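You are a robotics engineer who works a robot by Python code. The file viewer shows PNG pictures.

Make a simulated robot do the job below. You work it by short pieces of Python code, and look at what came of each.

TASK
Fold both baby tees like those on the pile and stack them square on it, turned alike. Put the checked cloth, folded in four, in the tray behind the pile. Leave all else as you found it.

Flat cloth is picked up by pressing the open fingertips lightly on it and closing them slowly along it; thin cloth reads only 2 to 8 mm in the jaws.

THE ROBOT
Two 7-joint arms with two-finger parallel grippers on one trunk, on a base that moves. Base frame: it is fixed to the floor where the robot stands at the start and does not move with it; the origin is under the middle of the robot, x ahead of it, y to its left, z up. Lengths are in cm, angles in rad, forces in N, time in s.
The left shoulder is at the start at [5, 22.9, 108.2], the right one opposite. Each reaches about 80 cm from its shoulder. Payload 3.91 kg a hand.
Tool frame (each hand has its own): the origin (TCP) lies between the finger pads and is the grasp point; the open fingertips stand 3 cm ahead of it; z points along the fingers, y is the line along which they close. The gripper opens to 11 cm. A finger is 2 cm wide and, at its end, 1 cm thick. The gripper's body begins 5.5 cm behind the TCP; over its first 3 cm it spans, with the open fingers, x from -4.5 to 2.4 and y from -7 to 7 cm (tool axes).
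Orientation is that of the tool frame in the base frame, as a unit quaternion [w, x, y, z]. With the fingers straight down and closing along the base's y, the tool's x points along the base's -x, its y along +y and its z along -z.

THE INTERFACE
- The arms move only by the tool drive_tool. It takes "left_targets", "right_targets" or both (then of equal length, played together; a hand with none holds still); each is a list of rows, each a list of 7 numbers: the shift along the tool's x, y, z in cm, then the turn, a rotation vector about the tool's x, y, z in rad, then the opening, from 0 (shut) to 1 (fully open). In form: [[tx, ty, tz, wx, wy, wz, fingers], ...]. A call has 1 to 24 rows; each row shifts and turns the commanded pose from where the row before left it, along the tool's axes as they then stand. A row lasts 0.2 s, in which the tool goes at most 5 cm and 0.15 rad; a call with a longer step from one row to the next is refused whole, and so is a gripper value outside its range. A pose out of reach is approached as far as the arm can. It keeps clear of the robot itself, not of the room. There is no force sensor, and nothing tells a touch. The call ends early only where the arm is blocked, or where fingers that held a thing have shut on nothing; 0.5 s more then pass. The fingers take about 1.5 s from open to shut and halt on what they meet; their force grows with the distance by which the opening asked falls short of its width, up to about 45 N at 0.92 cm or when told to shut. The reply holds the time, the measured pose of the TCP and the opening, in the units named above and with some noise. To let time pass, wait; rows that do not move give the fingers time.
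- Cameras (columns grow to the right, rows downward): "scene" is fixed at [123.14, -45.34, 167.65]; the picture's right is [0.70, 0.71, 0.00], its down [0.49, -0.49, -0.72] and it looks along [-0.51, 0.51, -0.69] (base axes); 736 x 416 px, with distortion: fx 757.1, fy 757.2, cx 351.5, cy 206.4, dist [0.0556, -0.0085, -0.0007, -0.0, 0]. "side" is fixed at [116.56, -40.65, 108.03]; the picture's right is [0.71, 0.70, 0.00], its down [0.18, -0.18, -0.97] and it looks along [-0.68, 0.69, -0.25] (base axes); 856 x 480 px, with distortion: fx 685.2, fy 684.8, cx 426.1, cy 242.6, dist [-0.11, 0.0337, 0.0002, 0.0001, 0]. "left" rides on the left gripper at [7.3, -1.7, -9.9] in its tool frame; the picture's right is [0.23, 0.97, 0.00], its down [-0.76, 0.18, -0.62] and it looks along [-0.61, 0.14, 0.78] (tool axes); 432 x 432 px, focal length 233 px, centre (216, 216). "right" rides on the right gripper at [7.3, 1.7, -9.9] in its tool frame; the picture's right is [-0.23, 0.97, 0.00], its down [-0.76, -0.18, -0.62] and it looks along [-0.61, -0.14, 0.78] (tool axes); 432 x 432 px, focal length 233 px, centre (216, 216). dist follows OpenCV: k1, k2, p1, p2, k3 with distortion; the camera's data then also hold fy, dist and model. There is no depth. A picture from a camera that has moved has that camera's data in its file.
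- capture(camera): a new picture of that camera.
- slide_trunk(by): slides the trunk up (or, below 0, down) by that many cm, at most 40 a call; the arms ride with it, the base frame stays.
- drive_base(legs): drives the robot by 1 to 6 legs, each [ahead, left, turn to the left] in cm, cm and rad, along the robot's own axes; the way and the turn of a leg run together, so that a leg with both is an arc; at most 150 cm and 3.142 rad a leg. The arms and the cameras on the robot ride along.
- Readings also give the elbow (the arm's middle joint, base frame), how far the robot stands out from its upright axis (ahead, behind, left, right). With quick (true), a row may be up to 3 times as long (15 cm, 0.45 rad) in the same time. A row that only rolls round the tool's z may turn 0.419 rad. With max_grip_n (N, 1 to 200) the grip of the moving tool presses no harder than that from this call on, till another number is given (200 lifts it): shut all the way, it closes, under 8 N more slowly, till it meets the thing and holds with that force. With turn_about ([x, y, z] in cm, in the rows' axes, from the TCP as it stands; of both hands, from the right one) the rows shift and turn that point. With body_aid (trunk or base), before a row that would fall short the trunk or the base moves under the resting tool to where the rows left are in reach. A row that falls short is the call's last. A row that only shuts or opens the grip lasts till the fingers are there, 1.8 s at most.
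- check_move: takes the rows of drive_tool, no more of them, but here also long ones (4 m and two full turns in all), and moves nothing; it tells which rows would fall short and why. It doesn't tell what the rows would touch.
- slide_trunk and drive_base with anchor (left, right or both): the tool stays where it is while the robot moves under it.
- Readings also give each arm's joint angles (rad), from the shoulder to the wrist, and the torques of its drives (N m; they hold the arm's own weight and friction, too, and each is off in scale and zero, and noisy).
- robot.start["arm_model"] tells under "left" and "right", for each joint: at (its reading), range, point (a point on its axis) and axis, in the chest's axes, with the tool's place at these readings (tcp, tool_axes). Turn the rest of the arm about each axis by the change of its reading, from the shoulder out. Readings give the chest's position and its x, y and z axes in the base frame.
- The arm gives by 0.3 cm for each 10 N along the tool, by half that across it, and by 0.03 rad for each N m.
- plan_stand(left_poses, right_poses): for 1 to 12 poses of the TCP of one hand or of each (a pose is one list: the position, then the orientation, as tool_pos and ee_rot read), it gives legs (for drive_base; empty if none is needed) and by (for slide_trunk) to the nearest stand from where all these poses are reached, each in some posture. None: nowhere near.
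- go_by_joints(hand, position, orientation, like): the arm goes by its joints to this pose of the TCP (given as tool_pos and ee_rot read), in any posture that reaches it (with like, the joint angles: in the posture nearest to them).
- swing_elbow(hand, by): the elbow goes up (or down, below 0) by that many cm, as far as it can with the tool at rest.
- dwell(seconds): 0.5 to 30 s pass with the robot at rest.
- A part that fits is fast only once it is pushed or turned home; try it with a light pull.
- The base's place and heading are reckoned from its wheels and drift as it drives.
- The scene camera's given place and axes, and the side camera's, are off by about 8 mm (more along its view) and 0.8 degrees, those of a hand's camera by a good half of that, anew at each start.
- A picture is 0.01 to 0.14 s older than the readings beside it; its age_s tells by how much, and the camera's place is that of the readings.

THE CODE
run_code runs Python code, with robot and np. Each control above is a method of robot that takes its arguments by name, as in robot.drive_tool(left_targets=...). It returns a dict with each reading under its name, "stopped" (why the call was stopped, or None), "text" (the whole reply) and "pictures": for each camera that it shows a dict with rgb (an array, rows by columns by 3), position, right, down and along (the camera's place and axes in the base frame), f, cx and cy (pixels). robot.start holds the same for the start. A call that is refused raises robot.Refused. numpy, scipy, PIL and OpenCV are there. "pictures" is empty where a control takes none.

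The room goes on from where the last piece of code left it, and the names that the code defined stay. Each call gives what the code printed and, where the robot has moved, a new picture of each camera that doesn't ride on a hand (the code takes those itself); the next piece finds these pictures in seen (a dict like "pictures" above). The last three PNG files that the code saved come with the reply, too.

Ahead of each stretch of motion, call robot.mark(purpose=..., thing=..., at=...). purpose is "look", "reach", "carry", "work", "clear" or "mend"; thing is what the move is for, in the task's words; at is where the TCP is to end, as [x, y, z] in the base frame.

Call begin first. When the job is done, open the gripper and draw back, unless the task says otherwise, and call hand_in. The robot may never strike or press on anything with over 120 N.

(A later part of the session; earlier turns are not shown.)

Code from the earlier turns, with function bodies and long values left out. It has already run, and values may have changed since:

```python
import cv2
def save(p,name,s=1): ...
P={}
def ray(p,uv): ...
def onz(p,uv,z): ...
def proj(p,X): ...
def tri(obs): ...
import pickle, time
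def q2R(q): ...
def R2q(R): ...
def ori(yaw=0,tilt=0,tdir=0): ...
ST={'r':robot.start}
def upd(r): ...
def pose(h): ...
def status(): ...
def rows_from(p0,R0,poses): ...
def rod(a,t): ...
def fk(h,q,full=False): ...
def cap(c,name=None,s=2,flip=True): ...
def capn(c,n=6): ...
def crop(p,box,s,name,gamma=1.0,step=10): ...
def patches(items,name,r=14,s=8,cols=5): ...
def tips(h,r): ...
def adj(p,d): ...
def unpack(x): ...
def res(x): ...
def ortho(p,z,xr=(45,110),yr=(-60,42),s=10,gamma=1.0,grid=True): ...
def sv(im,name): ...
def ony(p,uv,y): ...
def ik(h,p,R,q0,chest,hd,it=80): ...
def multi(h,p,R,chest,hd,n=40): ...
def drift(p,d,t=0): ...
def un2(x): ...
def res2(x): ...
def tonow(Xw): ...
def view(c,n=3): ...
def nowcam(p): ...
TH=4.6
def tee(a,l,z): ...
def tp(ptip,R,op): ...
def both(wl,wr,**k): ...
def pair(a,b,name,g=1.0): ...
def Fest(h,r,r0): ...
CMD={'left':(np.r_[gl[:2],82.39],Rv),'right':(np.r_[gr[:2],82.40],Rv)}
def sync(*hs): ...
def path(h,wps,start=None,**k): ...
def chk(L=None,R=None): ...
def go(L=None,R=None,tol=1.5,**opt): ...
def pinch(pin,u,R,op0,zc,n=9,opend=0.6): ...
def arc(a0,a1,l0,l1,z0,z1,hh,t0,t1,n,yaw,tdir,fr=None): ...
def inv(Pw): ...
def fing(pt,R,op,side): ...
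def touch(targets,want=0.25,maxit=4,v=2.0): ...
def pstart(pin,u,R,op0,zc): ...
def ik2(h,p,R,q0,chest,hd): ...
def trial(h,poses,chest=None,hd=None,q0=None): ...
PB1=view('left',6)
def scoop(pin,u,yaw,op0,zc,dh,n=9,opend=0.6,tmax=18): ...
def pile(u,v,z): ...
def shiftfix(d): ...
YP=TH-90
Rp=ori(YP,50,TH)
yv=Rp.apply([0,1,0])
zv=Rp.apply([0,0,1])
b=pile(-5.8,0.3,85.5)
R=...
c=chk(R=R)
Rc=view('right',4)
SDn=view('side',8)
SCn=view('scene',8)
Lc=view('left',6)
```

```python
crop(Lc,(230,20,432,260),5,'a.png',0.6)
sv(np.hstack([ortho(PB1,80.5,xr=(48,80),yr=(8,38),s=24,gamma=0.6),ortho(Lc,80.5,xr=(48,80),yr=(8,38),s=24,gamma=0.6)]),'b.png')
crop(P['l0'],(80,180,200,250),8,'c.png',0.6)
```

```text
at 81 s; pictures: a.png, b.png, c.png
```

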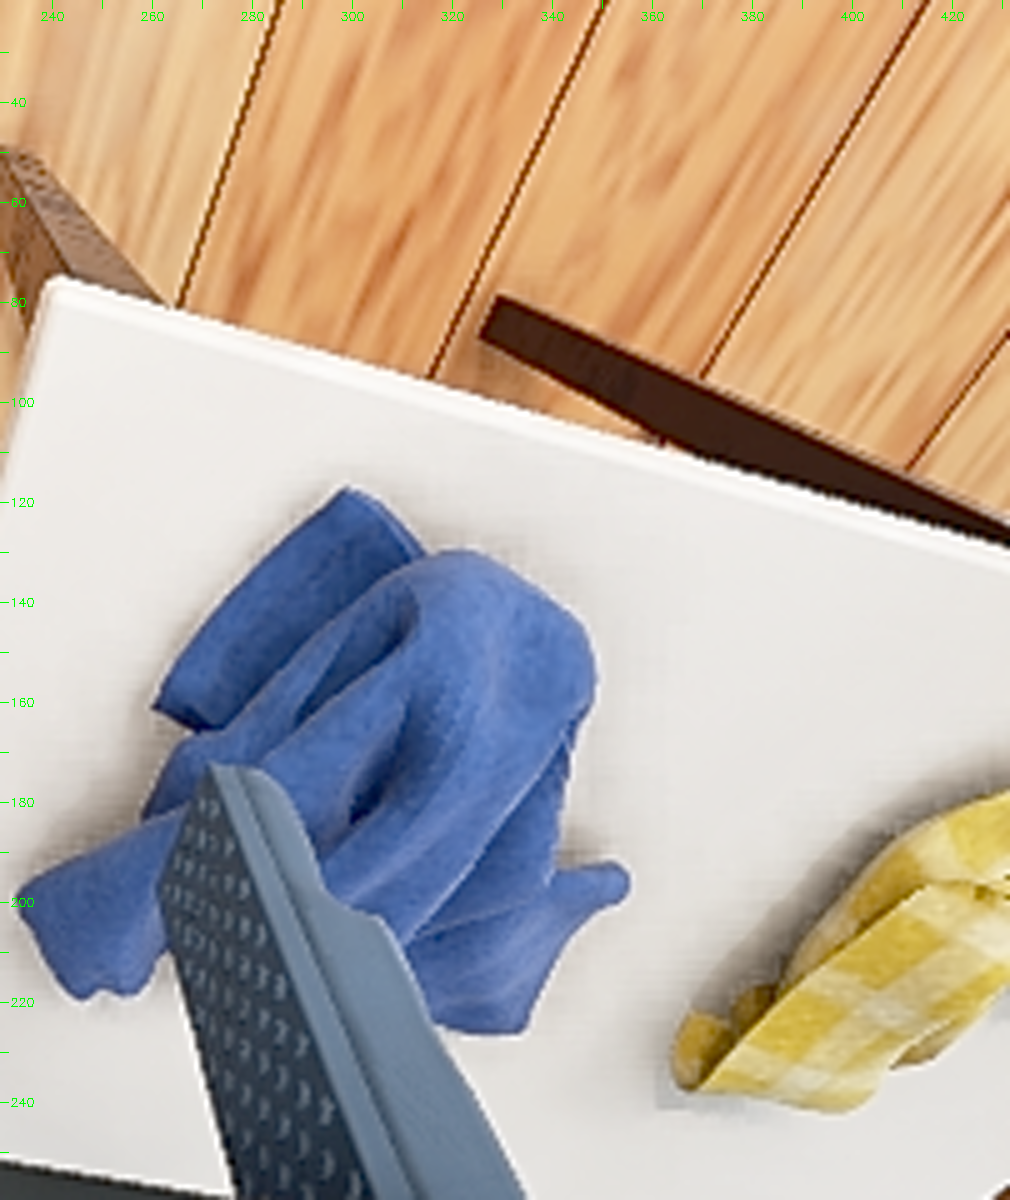

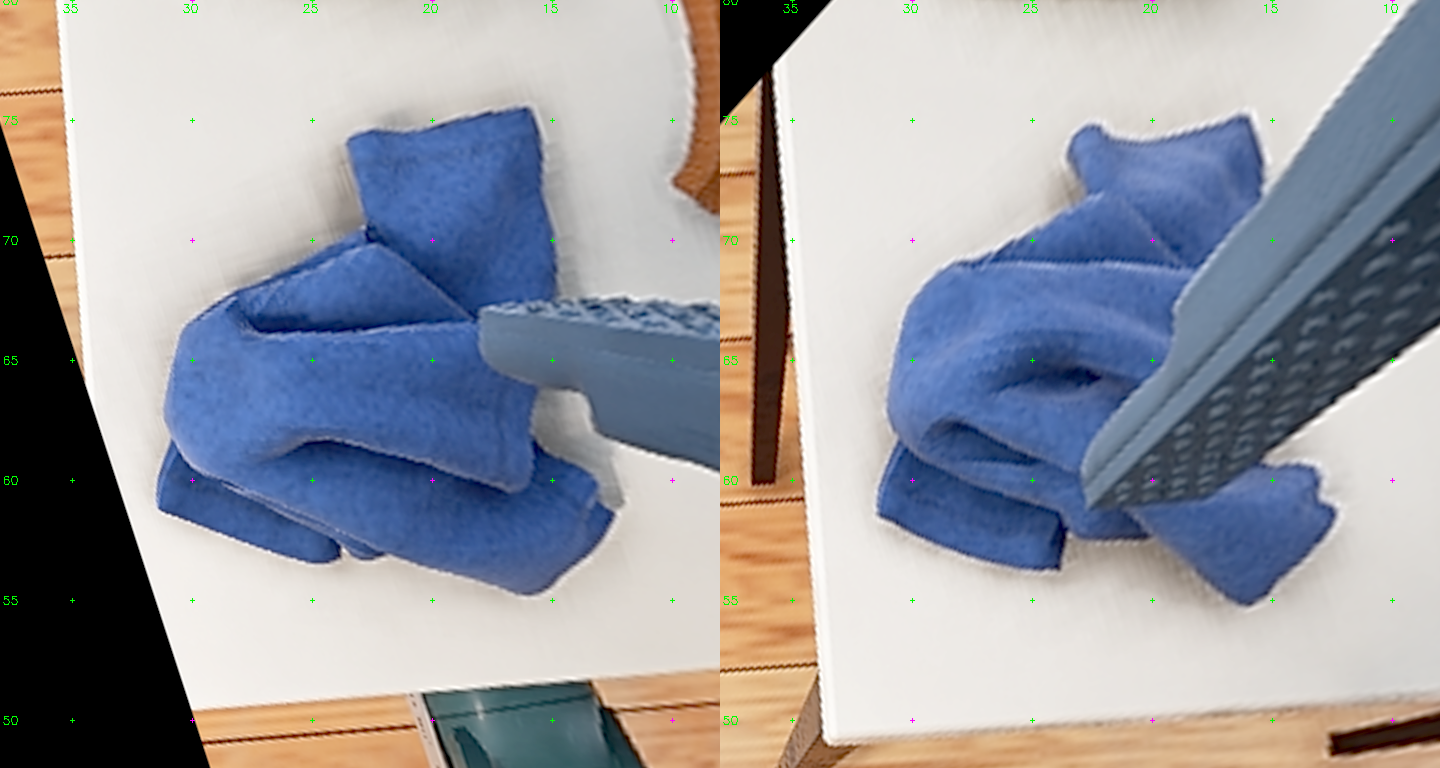

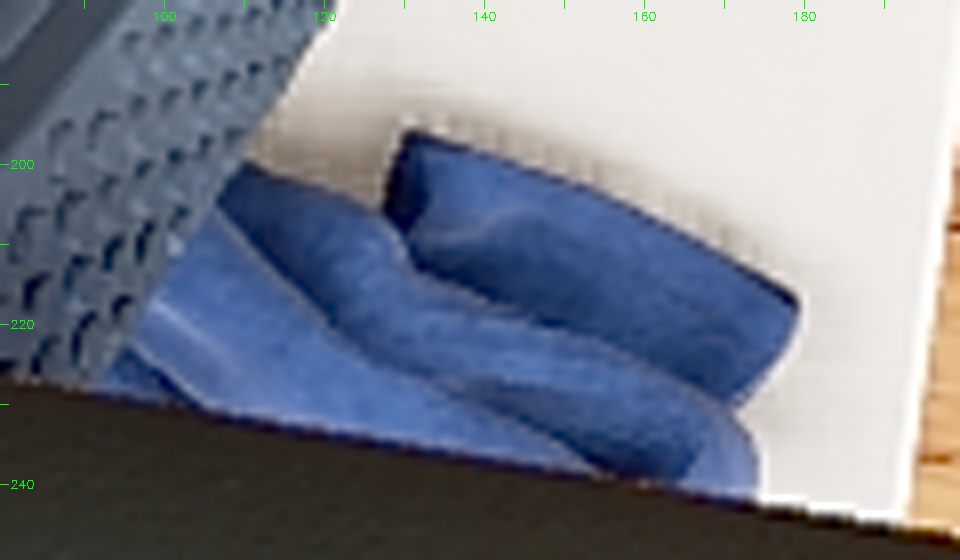

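```python
PB=dict(PB1); 
for nm,ob in [('ridge end',[(SCn,(424,226.5)),(SDn,(527,269)),(PB,(196,127)),(Lc,(340,199))]),
 ('tuck',[(SCn,(427,233)),(SDn,(533,281)),(PB,(202,125.5))]),
 ('pleat far',[(SCn,(383,237.5)),(SDn,(472,277))]),
 ('pleat near',[(SCn,(355.5,217.5)),(SDn,(438,268)),(PB,(119,143))]),
 ('hem tip',[(SCn,(327.5,238)),(SDn,(400,294)),(PB,(111,166))]),
 ('corner1',[(PB,(88,139)),(Lc,(233,198))]),
 ('cuff far top',[(SCn,(418,285)),(SDn,(527,326)),(PB,(220,177))]),
 ('cuff far under',[(SCn,(444.5,251)),(SDn,(558,297)),(PB,(228,129))]),
 ('near cuff a',[(PB,(120,15.5)),(Lc,(299,117))]),('near cuff b',[(PB,(99,82)),(Lc,(260,161))]),
 ('top',[(SCn,(412,183)),(SDn,(506,238))])]:
    print(nm,*tri(ob))
ch=[24,-3,108]
trial('left',[tp([69,24,83],ori(-70),4),tp([69,14,118],ori(-85),0),tp([80,12,116],ori(-85,20,4),0),tp([57,12,82],ori(-85,30,4),0)],ch,0.073)
trial('right',[tp([56.5,15,80],ori(-30),4),tp([56.5,15,80],ori(-210),4),tp([69,-14,118],ori(-85),0),tp([80,-14,116],ori(-85,20,4),0),tp([57,-14,82],ori(-85,30,4),0)],ch,0.073)
```

```text
ridge end [69.61 23.21 83.66] [0.16, 0.15, 0.29, 0.18]
tuck [70.24 23.4  82.3 ] [0.24, 0.08, 0.21]
pleat far [66.35 16.83 83.33] [0.13, 0.13]
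pleat near [59.96 17.58 82.76] [0.2, 0.16, 0.31]
hem tip [58.5  12.41 80.47] [0.14, 0.1, 0.1]
corner1 [54.95 15.55 79.74] [0.08, 0.08]
cuff far top [75.37 15.66 80.14] [0.24, 0.13, 0.25]
cuff far under [73.89 23.57 80.98] [0.21, 0.05, 0.24]
near cuff a [58.72 31.4  80.2 ] [0.02, 0.02]
near cuff b [56.45 23.75 79.92] [0.1, 0.1]
top [62.34 27.98 85.33] [0.05, 0.05]
left [69. 24. 86.] err 0.0 margin 0.51 [ 1.55  0.88 -1.63  1.76  1.54 -1.49 -0.41] elb [ 47.  44. 107.]
left [ 69.  14. 121.] err 0.0 margin 0.05 [ 2.32  0.4  -1.72  1.18  2.17 -1.96 -0.71] elb [ 48.  32. 128.]
left [ 79.   11.9 118.8] err 0.0 margin 0.30 [ 2.17  0.31 -1.62  1.09  1.77 -1.7  -0.77] elb [ 52.  30. 125.]
left [55.5 11.9 84.6] err 1.8 margin 0.00 [ 1.52  0.7  -1.86  2.51  0.77 -1.59  0.35] elb [ 51.  41. 106.]
right [56.5 15.  83. ] err 0.0 margin 0.18 [ 1.55 -0.23 -1.74  1.45 -1.57  1.4  -0.87] elb [ 60. -14. 107.]
right [56.5 15.  83. ] err 30.3 margin 0.00 [ 1.55 -0.23 -1.74  1.45 -1.57  1.4  -3.  ] elb [ 60. -14. 107.]
right [ 69. -14. 121.] err 0.0 margin 0.12 [ 2.42  0.44 -1.85  1.28 -0.87  1.89 -0.73] elb [ 51. -36. 129.]
right [ 79.  -14.1 118.8] err 0.0 margin 0.35 [ 2.26  0.45 -1.74  1.25 -1.28  1.66 -0.8 ] elb [ 54. -36. 126.]
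right [ 55.5 -14.1  84.6] err 6.3 margin 0.00 [ 1.62  0.69 -1.99  2.51 -2.37  1.56  0.42] elb [ 57. -42. 108.]
at 81 s; pictures: none, as the robot has not moved
```

```python
def U(az): return np.array([np.cos(np.radians(az)),np.sin(np.radians(az))])
pinR=np.array([58.0,16.6]); uR=U(163); pinL=np.array([67.3,24.0]); uL=U(23)
sR,rowsR=scoop(pinR,uR,-107,4.6,79.95,0.5,tmax=18); sL,rowsL=scoop(pinL,uL,-67,4.4,82.6,0.5,tmax=15)
for ch in ([14.9,-3.4,108],[22,3,108],[22,6,108]):
    print(ch)
    trial('right',[sR,rowsR[-1],tp([66,-12,117],ori(5,25,4),0),tp([82,-12,115],ori(5,30,4),0),tp([56,-12,81],ori(5,0,4),0),tp([57,13,81],ori(5,6,-85),0),tp([78,-21,81],ori(5,6,95),0)],ch,0.073)
    trial('left',[sL,tp([66,12,117],ori(5,25,4),0),tp([82,12,115],ori(5,30,4),0),tp([55,12,81],ori(5,0,4),0),tp([58,-13,81],ori(5,6,95),0),tp([77,21,81],ori(5,6,-85),0)],ch,0.073)
```

```text
[14.9, -3.4, 108]
right [55.6 17.3 82.7] err 0.0 margin 0.06 [ 1.5  -0.34 -1.72  1.05 -1.65  1.45  0.21] elb [ 49. -12. 106.]
right [56.8 17.  82.7] err 0.0 margin 0.03 [ 1.52 -0.37 -1.78  1.11 -1.83  1.48  0.32] elb [ 49. -11. 106.]
right [ 64.7 -12.1 119.7] err 0.0 margin 0.35 [ 2.3   0.51 -1.65  1.5  -1.32  1.65 -2.17] elb [ 43. -38. 127.]
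right [ 80.5 -12.1 117.6] err 0.0 margin 0.43 [ 2.08  0.24 -1.64  0.83 -1.54  1.51 -2.57] elb [ 49. -29. 123.]
right [ 56. -12.  84.] err 0.0 margin 0.56 [ 1.59  0.64 -1.76  1.95 -1.62  1.4  -1.83] elb [ 49. -41. 108.]
right [57.  13.3 84. ] err 0.0 margin 0.13 [ 1.56 -0.27 -1.75  1.08 -1.52  1.52 -1.81] elb [ 50. -14. 107.]
right [ 78.  -21.3  84. ] err 0.0 margin 0.26 [ 1.49  0.46 -1.58  0.88 -1.5   1.44 -2.75] elb [ 51. -36. 106.]
left [69.6 25.  85.4] err 0.0 margin 0.45 [ 1.52  0.6  -1.6   1.15  1.63 -1.56 -0.7 ] elb [ 44.  38. 107.]
left [ 64.7  11.9 119.7] err 0.0 margin 0.34 [ 2.25  0.46 -1.61  1.42  1.78 -1.67  0.98] elb [ 40.  33. 126.]
left [ 80.5  11.9 117.6] err 0.0 margin 0.45 [ 2.    0.08 -1.45  0.59  1.43 -1.55  0.52] elb [ 46.  22. 121.]
left [55. 12. 84.] err 0.0 margin 0.55 [ 1.52  0.66 -1.67  1.93  1.49 -1.46  1.29] elb [ 42.  39. 106.]
left [ 58.  -13.3  84. ] err 0.0 margin 0.17 [ 1.52 -0.23 -1.68  1.15  1.54 -1.56  1.39] elb [ 48.  13. 106.]
left [77.  21.3 84. ] err 0.0 margin 0.51 [ 1.43  0.31 -1.42  0.67  1.5  -1.5   0.36] elb [ 47.  30. 104.]
[22, 3, 108]
right [55.6 17.3 82.7] err 0.0 margin 0.27 [ 1.59 -0.14 -1.79  1.59 -1.64  1.4   0.54] elb [ 59. -11. 108.]
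right [56.8 17.  82.7] err 0.0 margin 0.20 [ 1.64 -0.2  -1.85  1.62 -1.78  1.46  0.66] elb [ 58.  -9. 109.]
right [ 64.7 -12.1 119.7] err 0.0 margin 0.27 [ 2.38  0.77 -1.6   1.81 -1.25  1.74 -2.09] elb [ 46. -38. 125.]
right [ 80.5 -12.1 117.6] err 0.0 margin 0.46 [ 2.16  0.59 -1.65  1.35 -1.51  1.55 -2.4 ] elb [ 52. -33. 123.]
right [ 56. -12.  84.] err 0.0 margin 0.22 [ 1.54  0.92 -1.73  2.29 -1.71  1.44 -1.77] elb [ 51. -41. 107.]
right [57.  13.3 84. ] err 0.0 margin 0.36 [ 1.65 -0.05 -1.8   1.62 -1.5   1.44 -1.51] elb [ 59. -14. 110.]
right [ 78.  -21.3  84. ] err 0.0 margin 0.38 [ 1.48  0.82 -1.6   1.36 -1.52  1.42 -2.62] elb [ 53. -39. 106.]
left [69.6 25.  85.4] err 0.0 margin 0.50 [ 1.54  0.68 -1.64  1.57  1.64 -1.51 -0.36] elb [ 49.  46. 107.]
left [ 64.7  11.9 119.7] err 0.0 margin 0.32 [ 2.34  0.4  -1.57  1.61  1.88 -1.68  1.24] elb [ 46.  38. 128.]
left [ 80.5  11.9 117.6] err 0.0 margin 0.43 [ 2.1   0.18 -1.57  1.06  1.57 -1.58  0.89] elb [ 52.  32. 124.]
left [55. 12. 84.] err 0.0 margin 0.39 [ 1.56  0.51 -1.74  2.12  1.47 -1.43  1.63] elb [ 52.  42. 107.]
left [ 58.  -13.3  84. ] err 0.0 margin 0.00 [ 1.5  -0.4  -1.68  1.16  1.54 -1.58  1.58] elb [ 54.  14. 106.]
left [77.  21.3 84. ] err 0.0 margin 0.56 [ 1.45  0.48 -1.53  1.25  1.55 -1.45  0.77] elb [ 52.  41. 105.]
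[22, 6, 108]
right [55.6 17.3 82.7] err 0.0 margin 0.36 [ 1.61 -0.04 -1.8   1.71 -1.64  1.38  0.56] elb [ 59. -11. 109.]
right [56.8 17.  82.7] err 0.0 margin 0.29 [ 1.66 -0.11 -1.87  1.74 -1.78  1.44  0.69] elb [ 59.  -9. 110.]
right [ 64.7 -12.1 119.7] err 0.0 margin 0.24 [ 2.38  0.85 -1.59  1.82 -1.26  1.76 -2.15] elb [ 45. -37. 124.]
right [ 80.5 -12.1 117.6] err 0.0 margin 0.45 [ 2.16  0.66 -1.64  1.36 -1.51  1.56 -2.45] elb [ 51. -32. 122.]
right [ 56. -12.  84.] err 0.0 margin 0.20 [ 1.51  1.03 -1.7   2.32 -1.72  1.46 -1.86] elb [ 48. -41. 107.]
right [57.  13.3 84. ] err 0.0 margin 0.45 [ 1.66  0.05 -1.82  1.72 -1.51  1.42 -1.5 ] elb [ 60. -14. 110.]
right [ 78.  -21.3  84. ] err 0.0 margin 0.31 [ 1.48  0.87 -1.59  1.34 -1.52  1.43 -2.69] elb [ 52. -37. 106.]
left [69.6 25.  85.4] err 0.0 margin 0.50 [ 1.54  0.61 -1.65  1.56  1.64 -1.5  -0.3 ] elb [ 51.  47. 107.]
left [ 64.7  11.9 119.7] err 0.0 margin 0.33 [ 2.33  0.31 -1.57  1.55  1.88 -1.68  1.27] elb [ 46.  38. 129.]
left [ 80.5  11.9 117.6] err 0.0 margin 0.43 [ 2.1   0.09 -1.56  0.99  1.57 -1.58  0.91] elb [ 52.  32. 124.]
left [55. 12. 84.] err 0.0 margin 0.45 [ 1.57  0.4  -1.74  2.07  1.49 -1.42  1.68] elb [ 54.  42. 108.]
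left [ 58.  -13.3  84. ] err 8.7 margin 0.00 [ 1.45 -0.4  -1.62  1.01  1.47 -1.62  1.54] elb [ 54.  17. 104.]
left [77.  21.3 84. ] err 0.0 margin 0.56 [ 1.45  0.42 -1.54  1.23  1.54 -1.44  0.82] elb [ 53.  42. 105.]
at 81 s; pictures: none, as the robot has not moved
```

```python
def up(s,dz): return (s[0]+[0,0,dz],s[1],s[2])
L,R=both([tp([60,28,96],ori(-75,2,203),5),up(sL,6)],[tp([58,-5,97],ori(-97,6,0),4.7),up(sR,7)],rnd=10)
c=chk(L,R); print(len(L),c)
robot.mark(purpose='reach',thing='blue baby tee, hem corners',at=list(sL[0]))
if 'every row' in c: go(L,R)
status()
Lc=view('left',4); Rc=view('right',4); pair(Lc,Rc,'a.png',0.6)
sv(np.hstack([ortho(Lc,83.0,xr=(56,78),yr=(14,34),s=34,gamma=0.6),ortho(Rc,80.3,xr=(48,70),yr=(6,26),s=34,gamma=0.6)]),'b.png')
```

```text
15 every row is in reach
left [69.49 24.98 91.37] z [-0.09 -0.03 -1.  ] y [ 0.92  0.39 -0.09] open 4.38 elbow [43.5, 37.3, 112.6] q [1.756, 0.593, -1.845, 1.159, 1.848, -1.543, -0.709]
right [55.47 17.3  89.75] z [ 0.08 -0.03 -1.  ] y [ 0.95 -0.29  0.09] open 4.53 elbow [48.99, -11.81, 110.3] q [1.648, -0.339, -1.655, 1.073, -1.541, 1.531, 0.206]
t 84.6 base [14.74, -3.17, 0.073] chest [14.88, -3.42, 108.24] out [64.0, 30.0, 46.0, 30.0] stopped None
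at 85 s; pictures: scene, side, a.png, b.png
```

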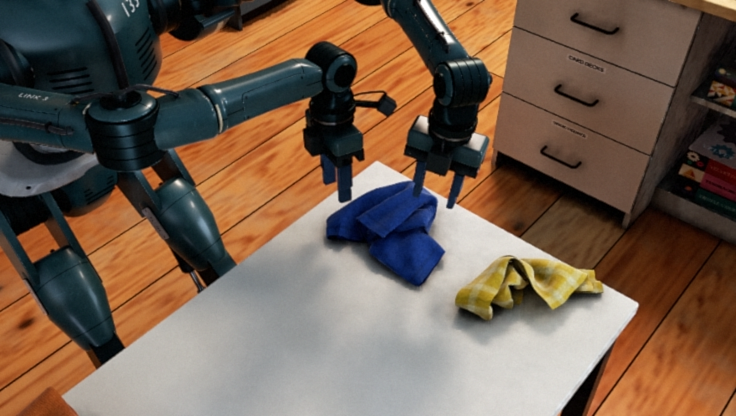

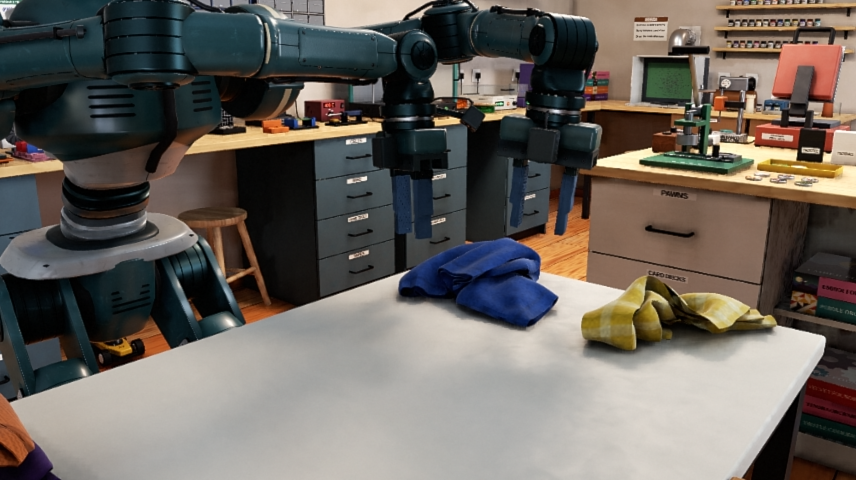

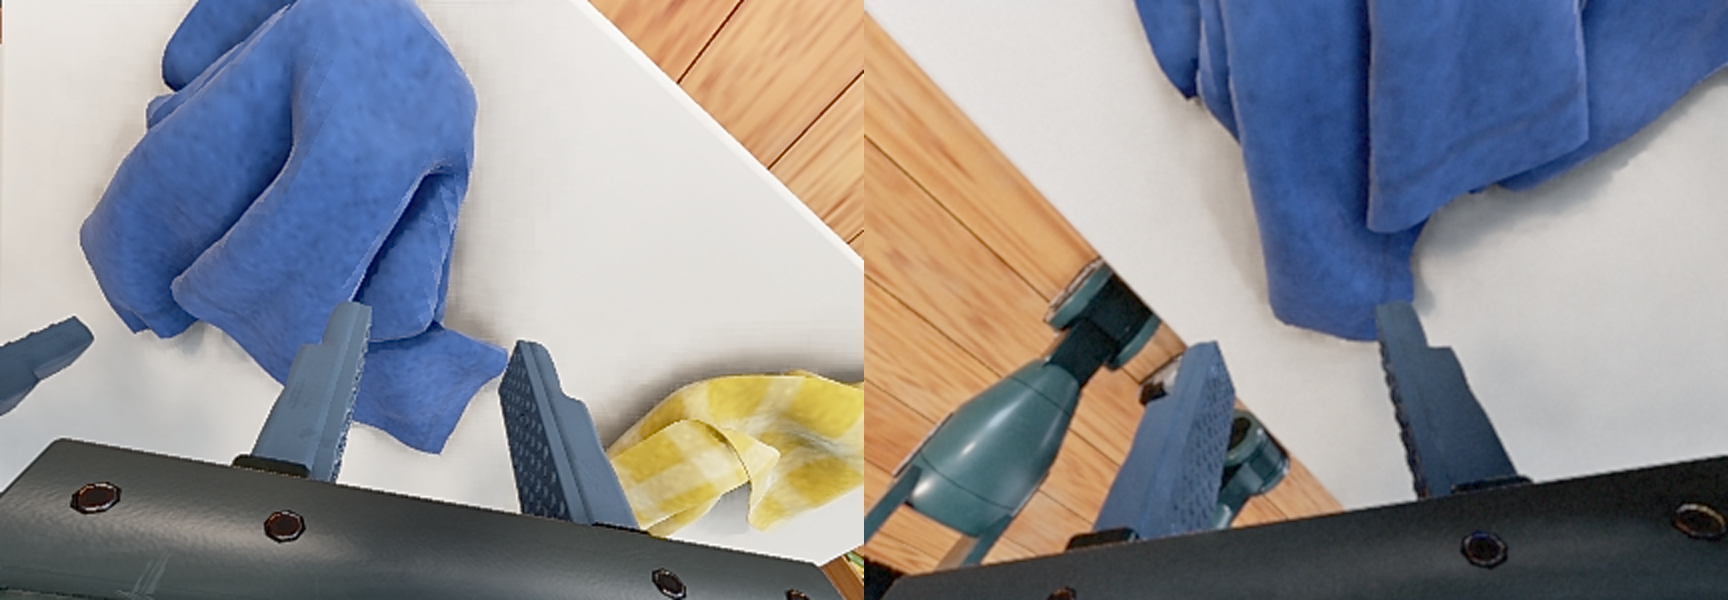

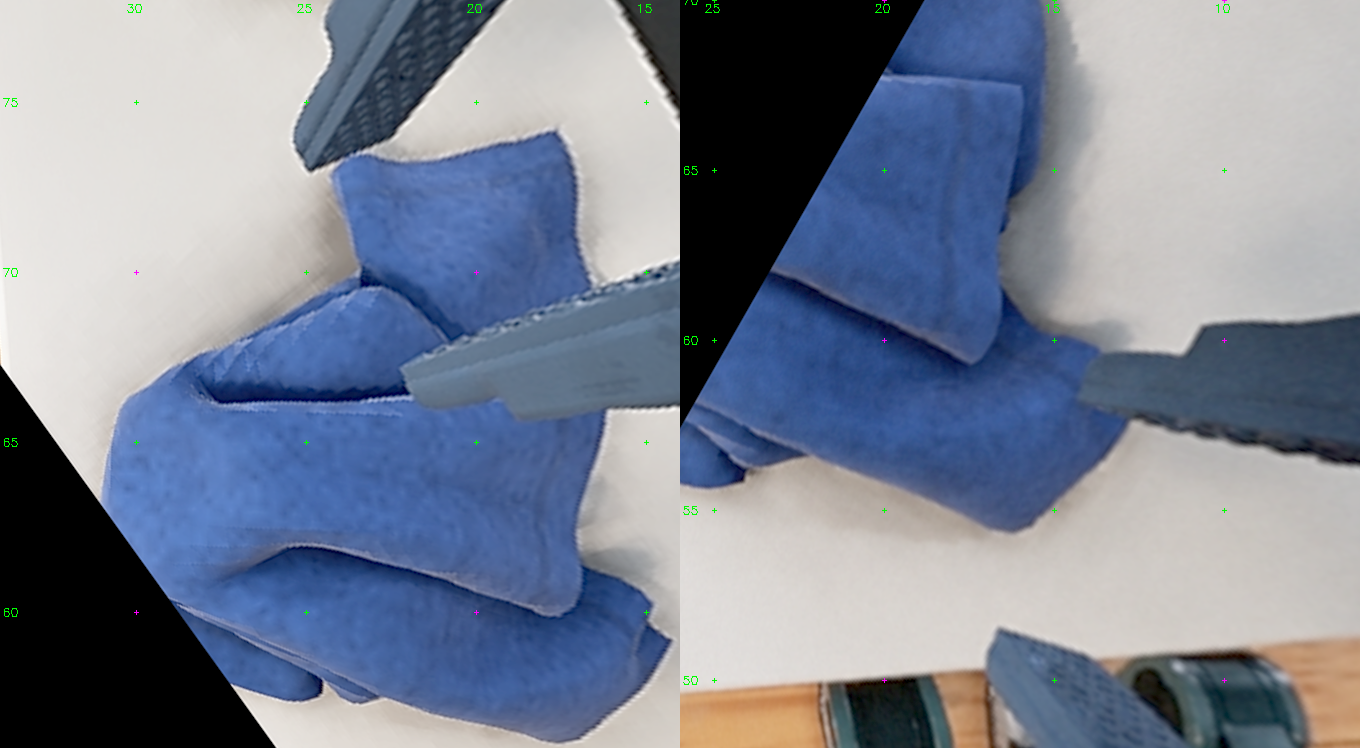

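```python
Lc=view('left',10); SDn=view('side',12)
def enh(p,box,s,name):
    x0,y0,x1,y1=box; g=p['rgb'][y0:y1,x0:x1,2].astype(float)
    g=cv2.resize(g,None,fx=s,fy=s,interpolation=cv2.INTER_CUBIC); g=g-0.6*cv2.GaussianBlur(g,(0,0),6*s)
    lo,hi=np.percentile(g,[1,90]); sv((np.clip((g-lo)/(hi-lo),0,1)*255).astype(np.uint8),name)
enh(Lc,(160,60,265,200),7,'a.png'); enh(SDn,(390,232,565,330),8,'b.png'); enh(Lc,(30,80,140,185),8,'c.png')
```

```text
at 85 s; pictures: a.png, b.png, c.png
```

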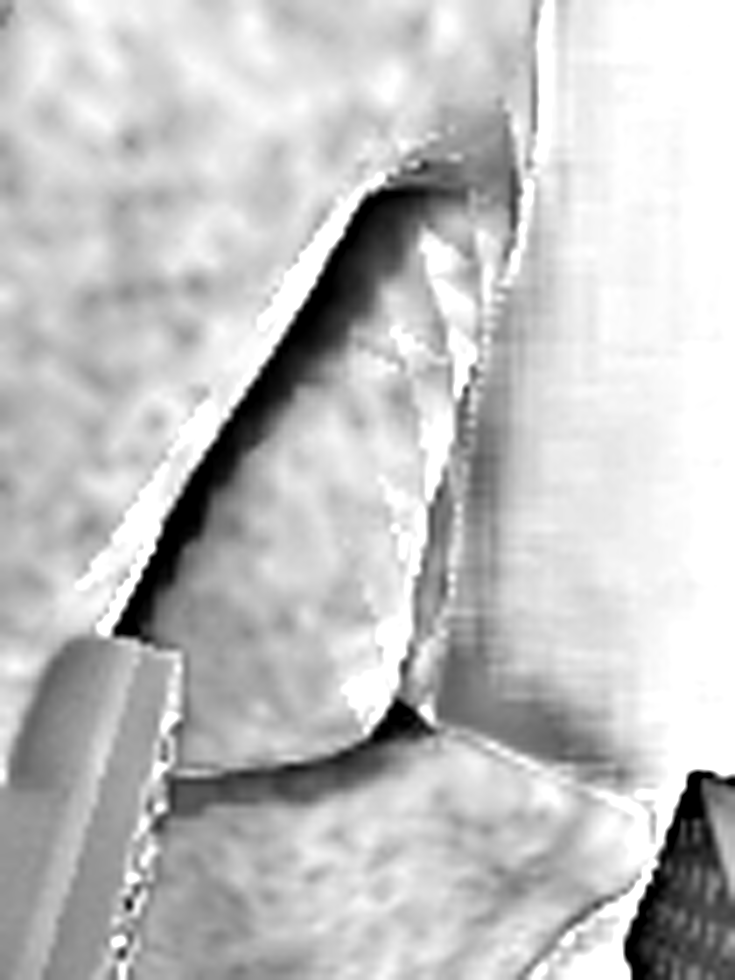

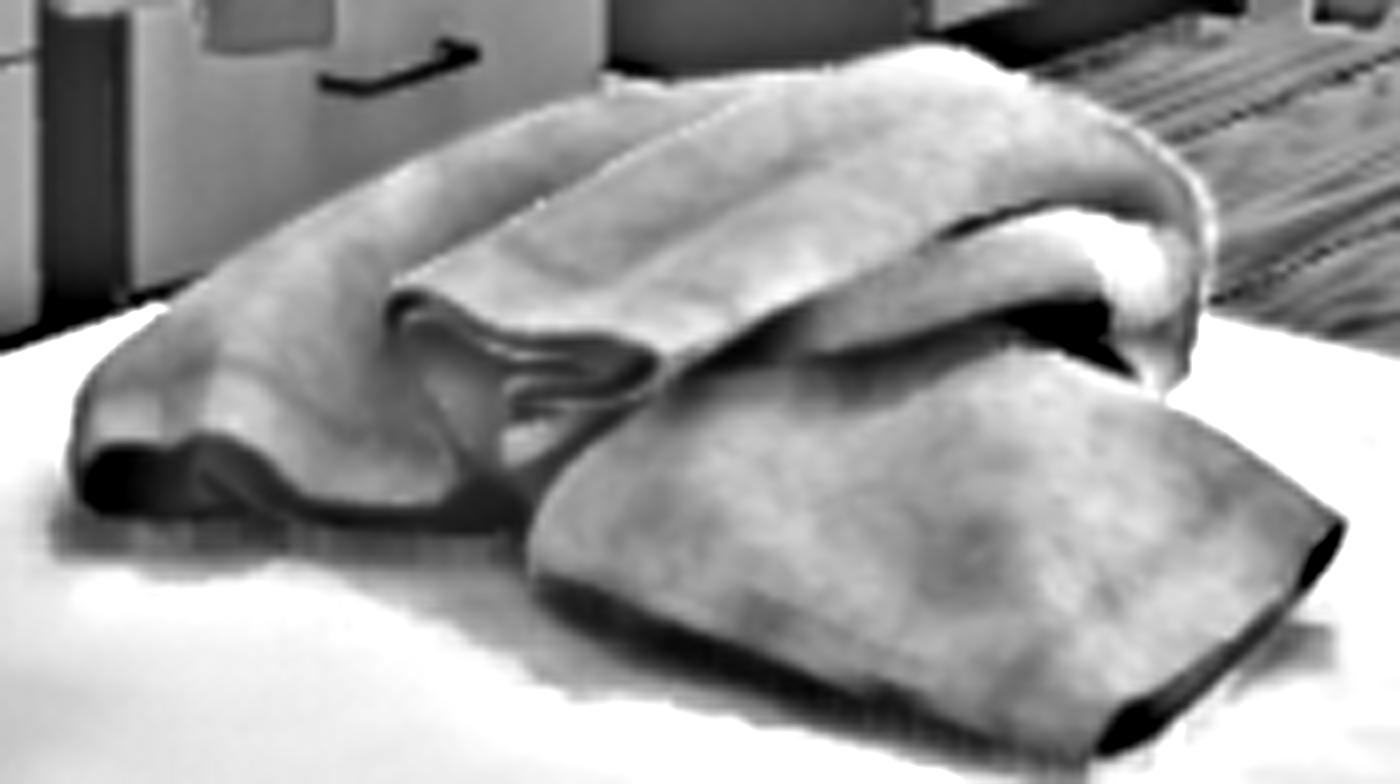

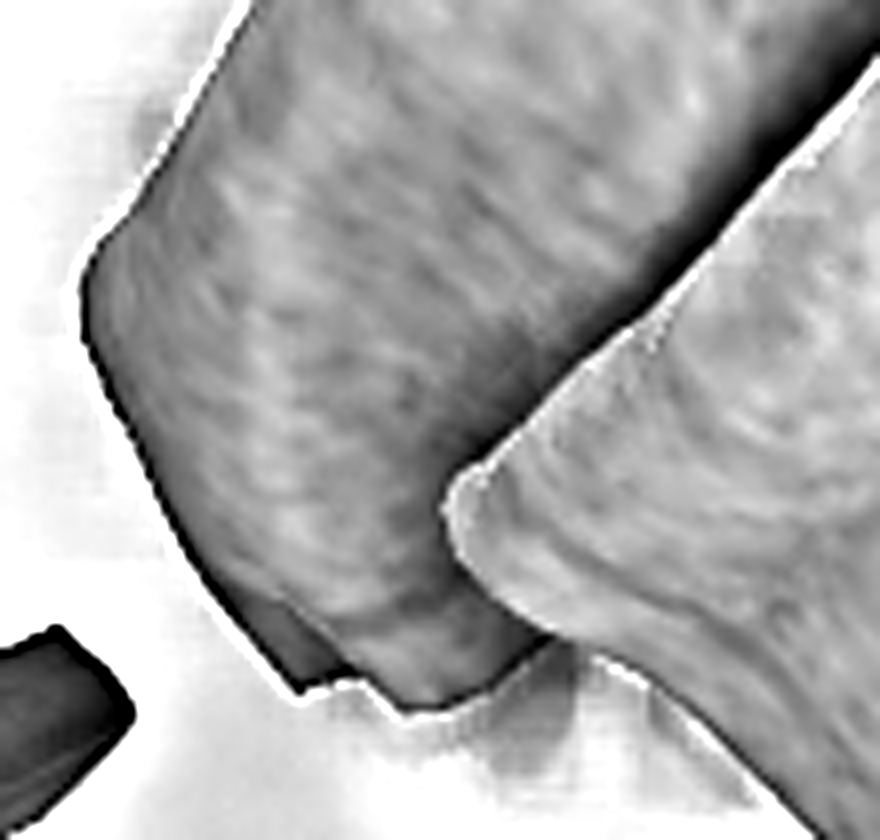

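```python
pinR=np.array([59.1,15.1]); uR=U(228); pinL=np.array([67.2,23.9]); uL=U(23)
sR,_=scoop(pinR,uR,-42,4.0,80.05,0.45,tmax=16); sL,rowsL=scoop(pinL,uL,-67,4.4,82.7,0.4,tmax=14)
L,R=both([up(sL,2.5)],[up(sR,4)],v=2); c=chk(L,R); print(c)
L+=path('left',[sL],start=L[-1][:2],g0=sL[2],n=3); R+=path('right',[sR],start=R[-1][:2],g0=sR[2],n=3)
if 'every row' in c:
    go(L,R); e=pose('right')[0][2]-CMD['right'][0][2]; print('held up',e,pose('left')[0][2]-CMD['left'][0][2])
status()
Lc=view('left',4); Rc=view('right',4); pair(Lc,Rc,'a.png',0.6)
crop(view('side'),(370,210,590,345),6,'b.png',0.55)
```

```text
every row is in reach
held up 0.37217470390253027 0.011204736777131075
left [69.43 24.94 85.54] z [-0.07 -0.03 -1.  ] y [ 0.92  0.39 -0.07] open 4.38 elbow [43.69, 37.51, 109.79] q [1.651, 0.6, -1.85, 1.18, 1.78, -1.428, -0.695]
right [57.53 13.36 83.23] z [ 0.06  0.06 -1.  ] y [0.67 0.74 0.09] open 3.93 elbow [51.21, -17.1, 106.49] q [1.524, -0.155, -1.717, 1.23, -1.618, 1.354, -0.939]
t 88.3 base [14.75, -3.17, 0.073] chest [14.84, -3.45, 108.25] out [63.0, 30.0, 46.0, 30.0] stopped None
at 88 s; pictures: scene, side, a.png, b.png
```

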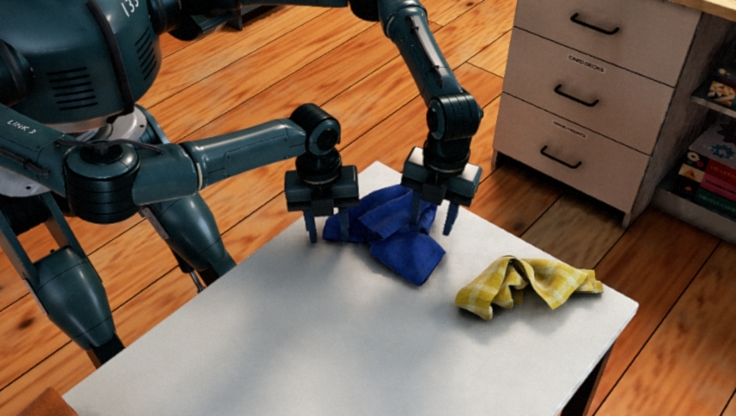

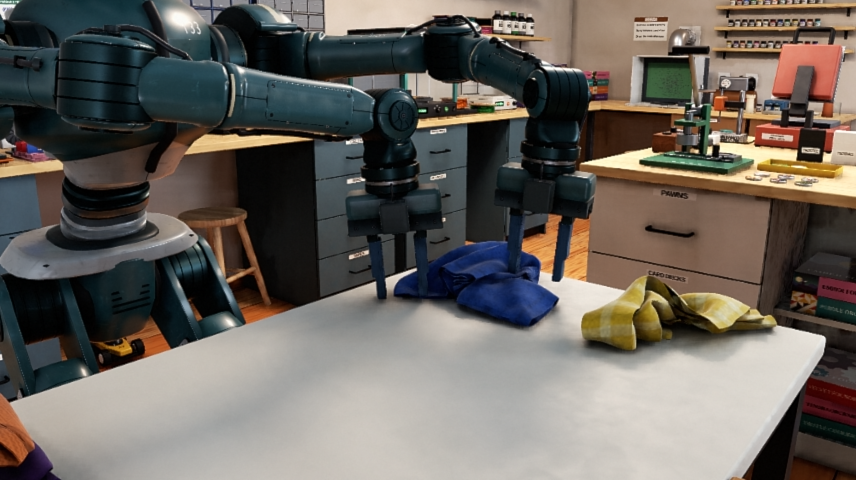

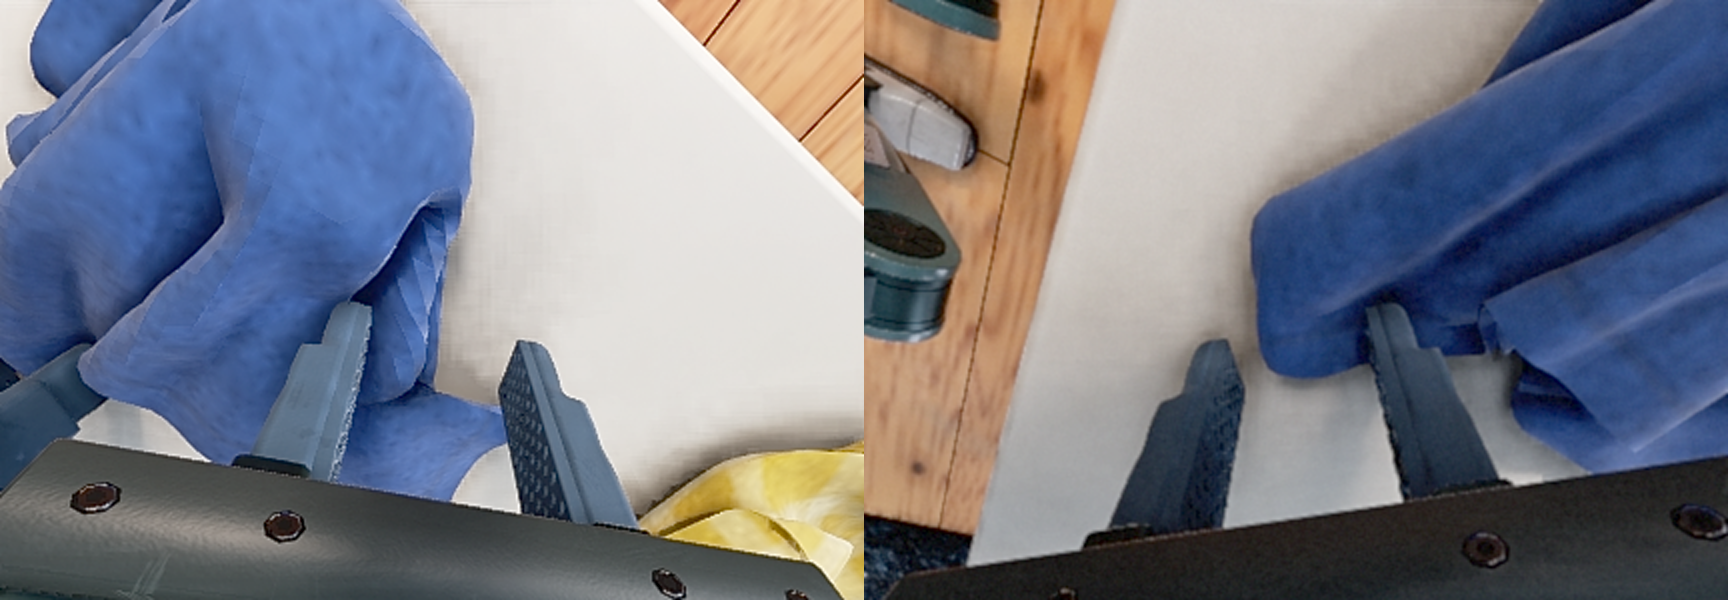

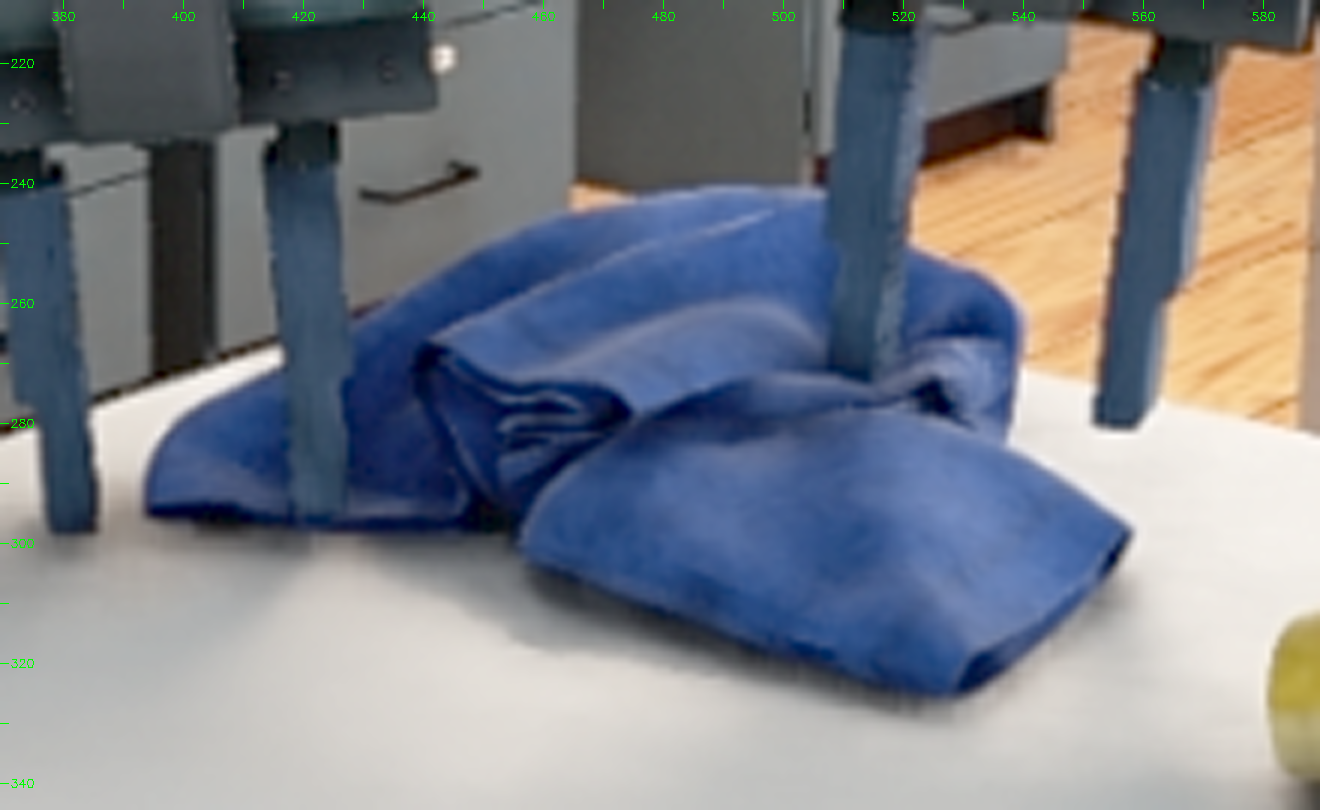

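```python
_,R=scoop(pinR,uR,-42,4.0,80.17,0.45,tmax=16); _,L=scoop(pinL,uL,-67,4.4,82.4,0.4,tmax=14)
robot.mark(purpose='work',thing='blue baby tee, pinch the hem corners',at=list(L[-1][0]))
go(L,R,max_grip_n=40); status()
if min(ST['r']['left_opening'],ST['r']['right_opening'])>0.12:
    L,R=both([tp([69,22,91],ori(-55,5,203),0)],[tp([59,9,87],ori(-35,8,48),0)],v=2.5)
    robot.mark(purpose='carry',thing='blue baby tee',at=list(L[-1][0]))
    go(L,R); status()
Lc=view('left',2); Rc=view('right',2); pair(Lc,Rc,'a.png',0.6)
crop(view('side'),(330,170,600,345),5,'b.png',0.55)
```

```text
left [68.11 24.29 85.25] z [-0.22 -0.09 -0.97] y [ 0.89  0.38 -0.24] open 0.3 elbow [44.6, 36.21, 109.11] q [1.63, 0.552, -1.855, 1.063, 1.916, -1.546, -0.771]
right [58.22 14.21 83.19] z [ 0.18  0.2  -0.96] y [0.64 0.71 0.27] open 0.3 elbow [51.69, -19.11, 106.39] q [1.529, -0.087, -1.737, 1.372, -1.766, 1.197, -0.826]
t 91.7 base [14.75, -3.17, 0.073] chest [14.83, -3.46, 108.09] out [64.0, 30.0, 44.0, 30.0] stopped None
left [69.28 22.12 93.95] z [-0.08 -0.03 -1.  ] y [ 0.82  0.57 -0.08] open 0.3 elbow [43.99, 36.12, 114.22] q [1.813, 0.55, -1.854, 1.183, 1.887, -1.566, -0.436]
right [58.75  8.68 89.98] z [ 0.09  0.1  -0.99] y [0.57 0.81 0.14] open 0.27 elbow [52.3, -22.9, 110.51] q [1.651, 0.037, -1.648, 1.452, -1.566, 1.398, -1.042]
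t 93.7 base [14.75, -3.17, 0.073] chest [14.89, -3.43, 108.18] out [63.0, 30.0, 45.0, 30.0] stopped None
at 94 s; pictures: scene, side, a.png, b.png
```

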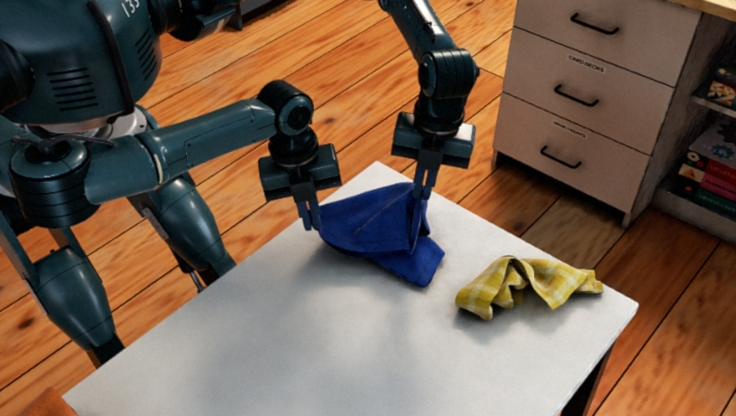

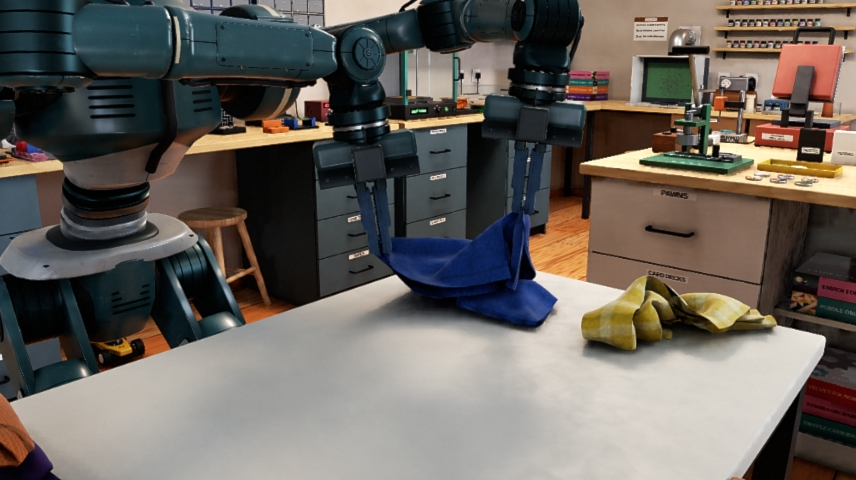

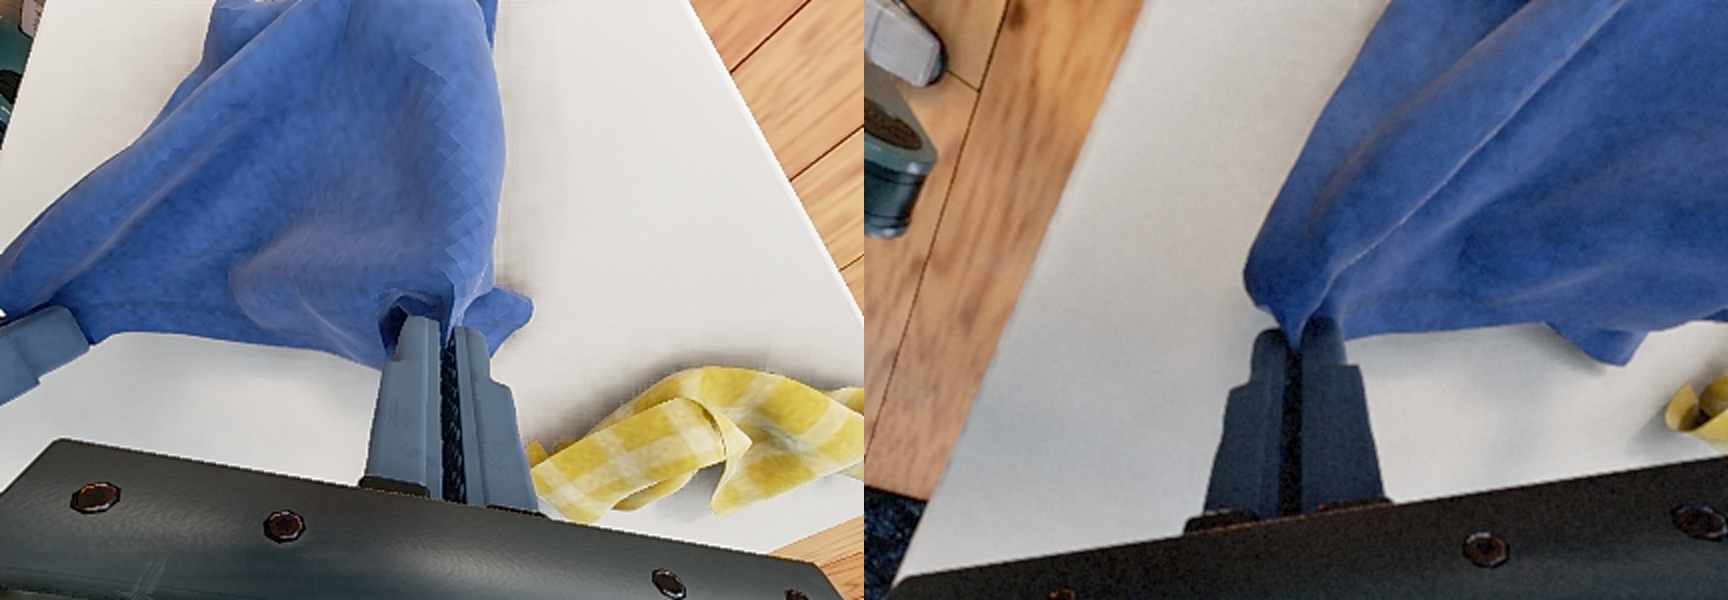

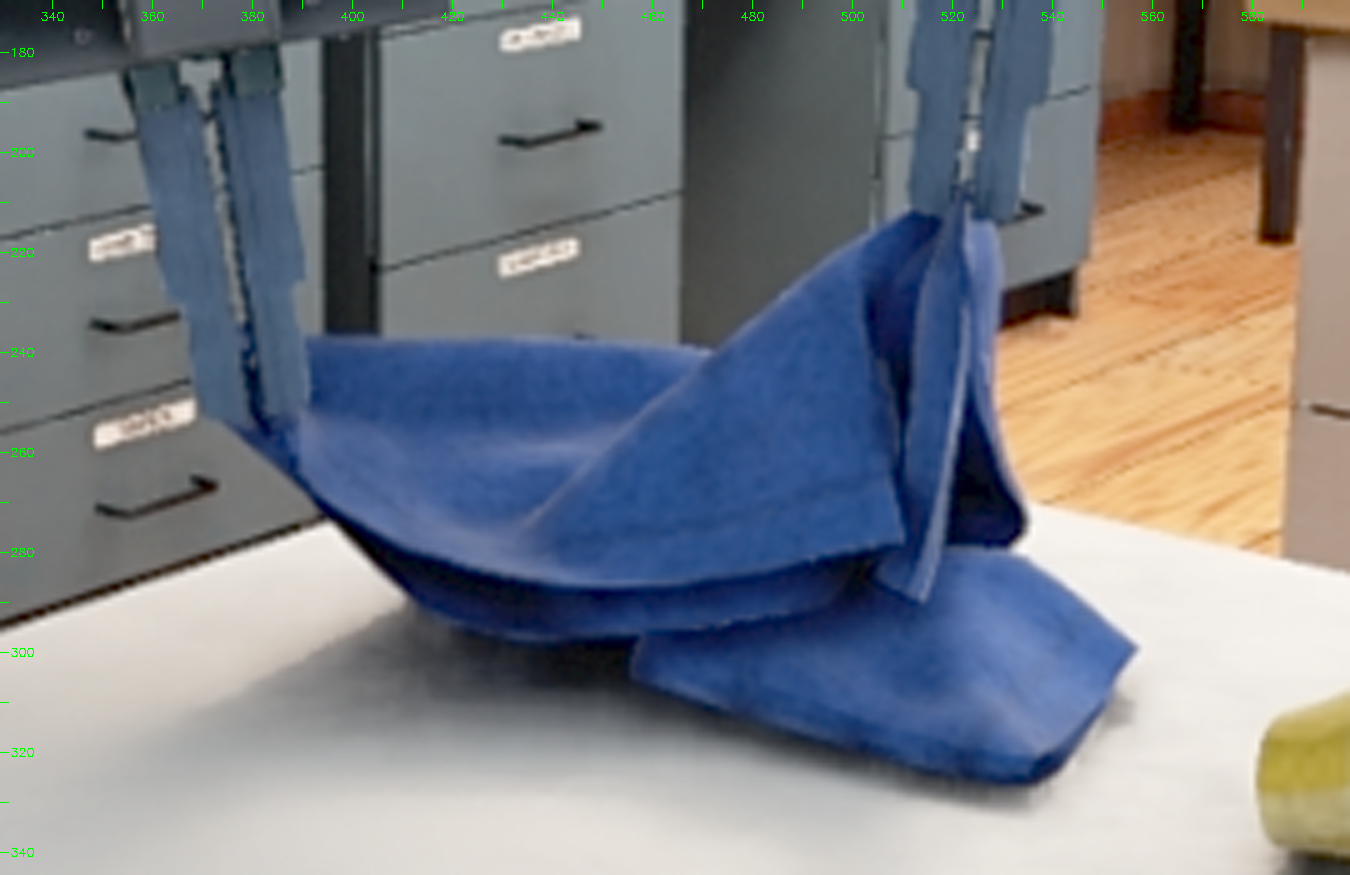

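```python
L,R=both([tp([68,20,101],ori(-30,10,0),0),tp([65,12.5,113.5],ori(5,25,4),0)],[tp([61.5,0,104],ori(-17,14,15),0),tp([66.5,-9.5,120],ori(5,28,4),0)],v=3.2,rnd=8)
print([round(float(np.linalg.norm((a[0]+3*a[1].apply([0,0,1]))-(b[0]+3*b[1].apply([0,0,1])))),1) for a,b in zip(L,R)])
c=chk(L,R); print(c)
robot.mark(purpose='carry',thing='blue baby tee, spread it out',at=list(L[-1][0]))
if 'every row' in c: go(L,R)
time.sleep(1.0); status()
Lc=view('left',2); Rc=view('right',2); pair(Lc,Rc,'a.png',0.6)
crop(view('side',2),(130,0,520,380),3,'b.png',0.55,20)
```

```text
[17.0, 17.4, 18.0, 18.5, 19.1, 19.6, 20.0, 20.4, 20.7, 21.3, 21.9, 22.6, 23.0]
every row is in reach
left [ 63.71  12.35 116.23] z [ 0.42  0.03 -0.91] y [-0.09  1.   -0.01] open 0.3 elbow [38.1, 35.2, 126.51] q [2.302, 0.531, -1.752, 1.58, 1.822, -1.541, 1.042]
right [ 65.16  -9.54 122.69] z [ 0.47  0.04 -0.88] y [-0.09  1.   -0.01] open 0.27 elbow [45.7, -34.69, 125.5] q [2.192, 0.407, -1.426, 1.395, -1.478, 1.782, -2.154]
t 97.0 base [14.74, -3.17, 0.073] chest [14.87, -3.44, 108.26] out [52.0, 30.0, 44.0, 40.0] stopped None
at 99 s; pictures: scene, side, a.png, b.png
```

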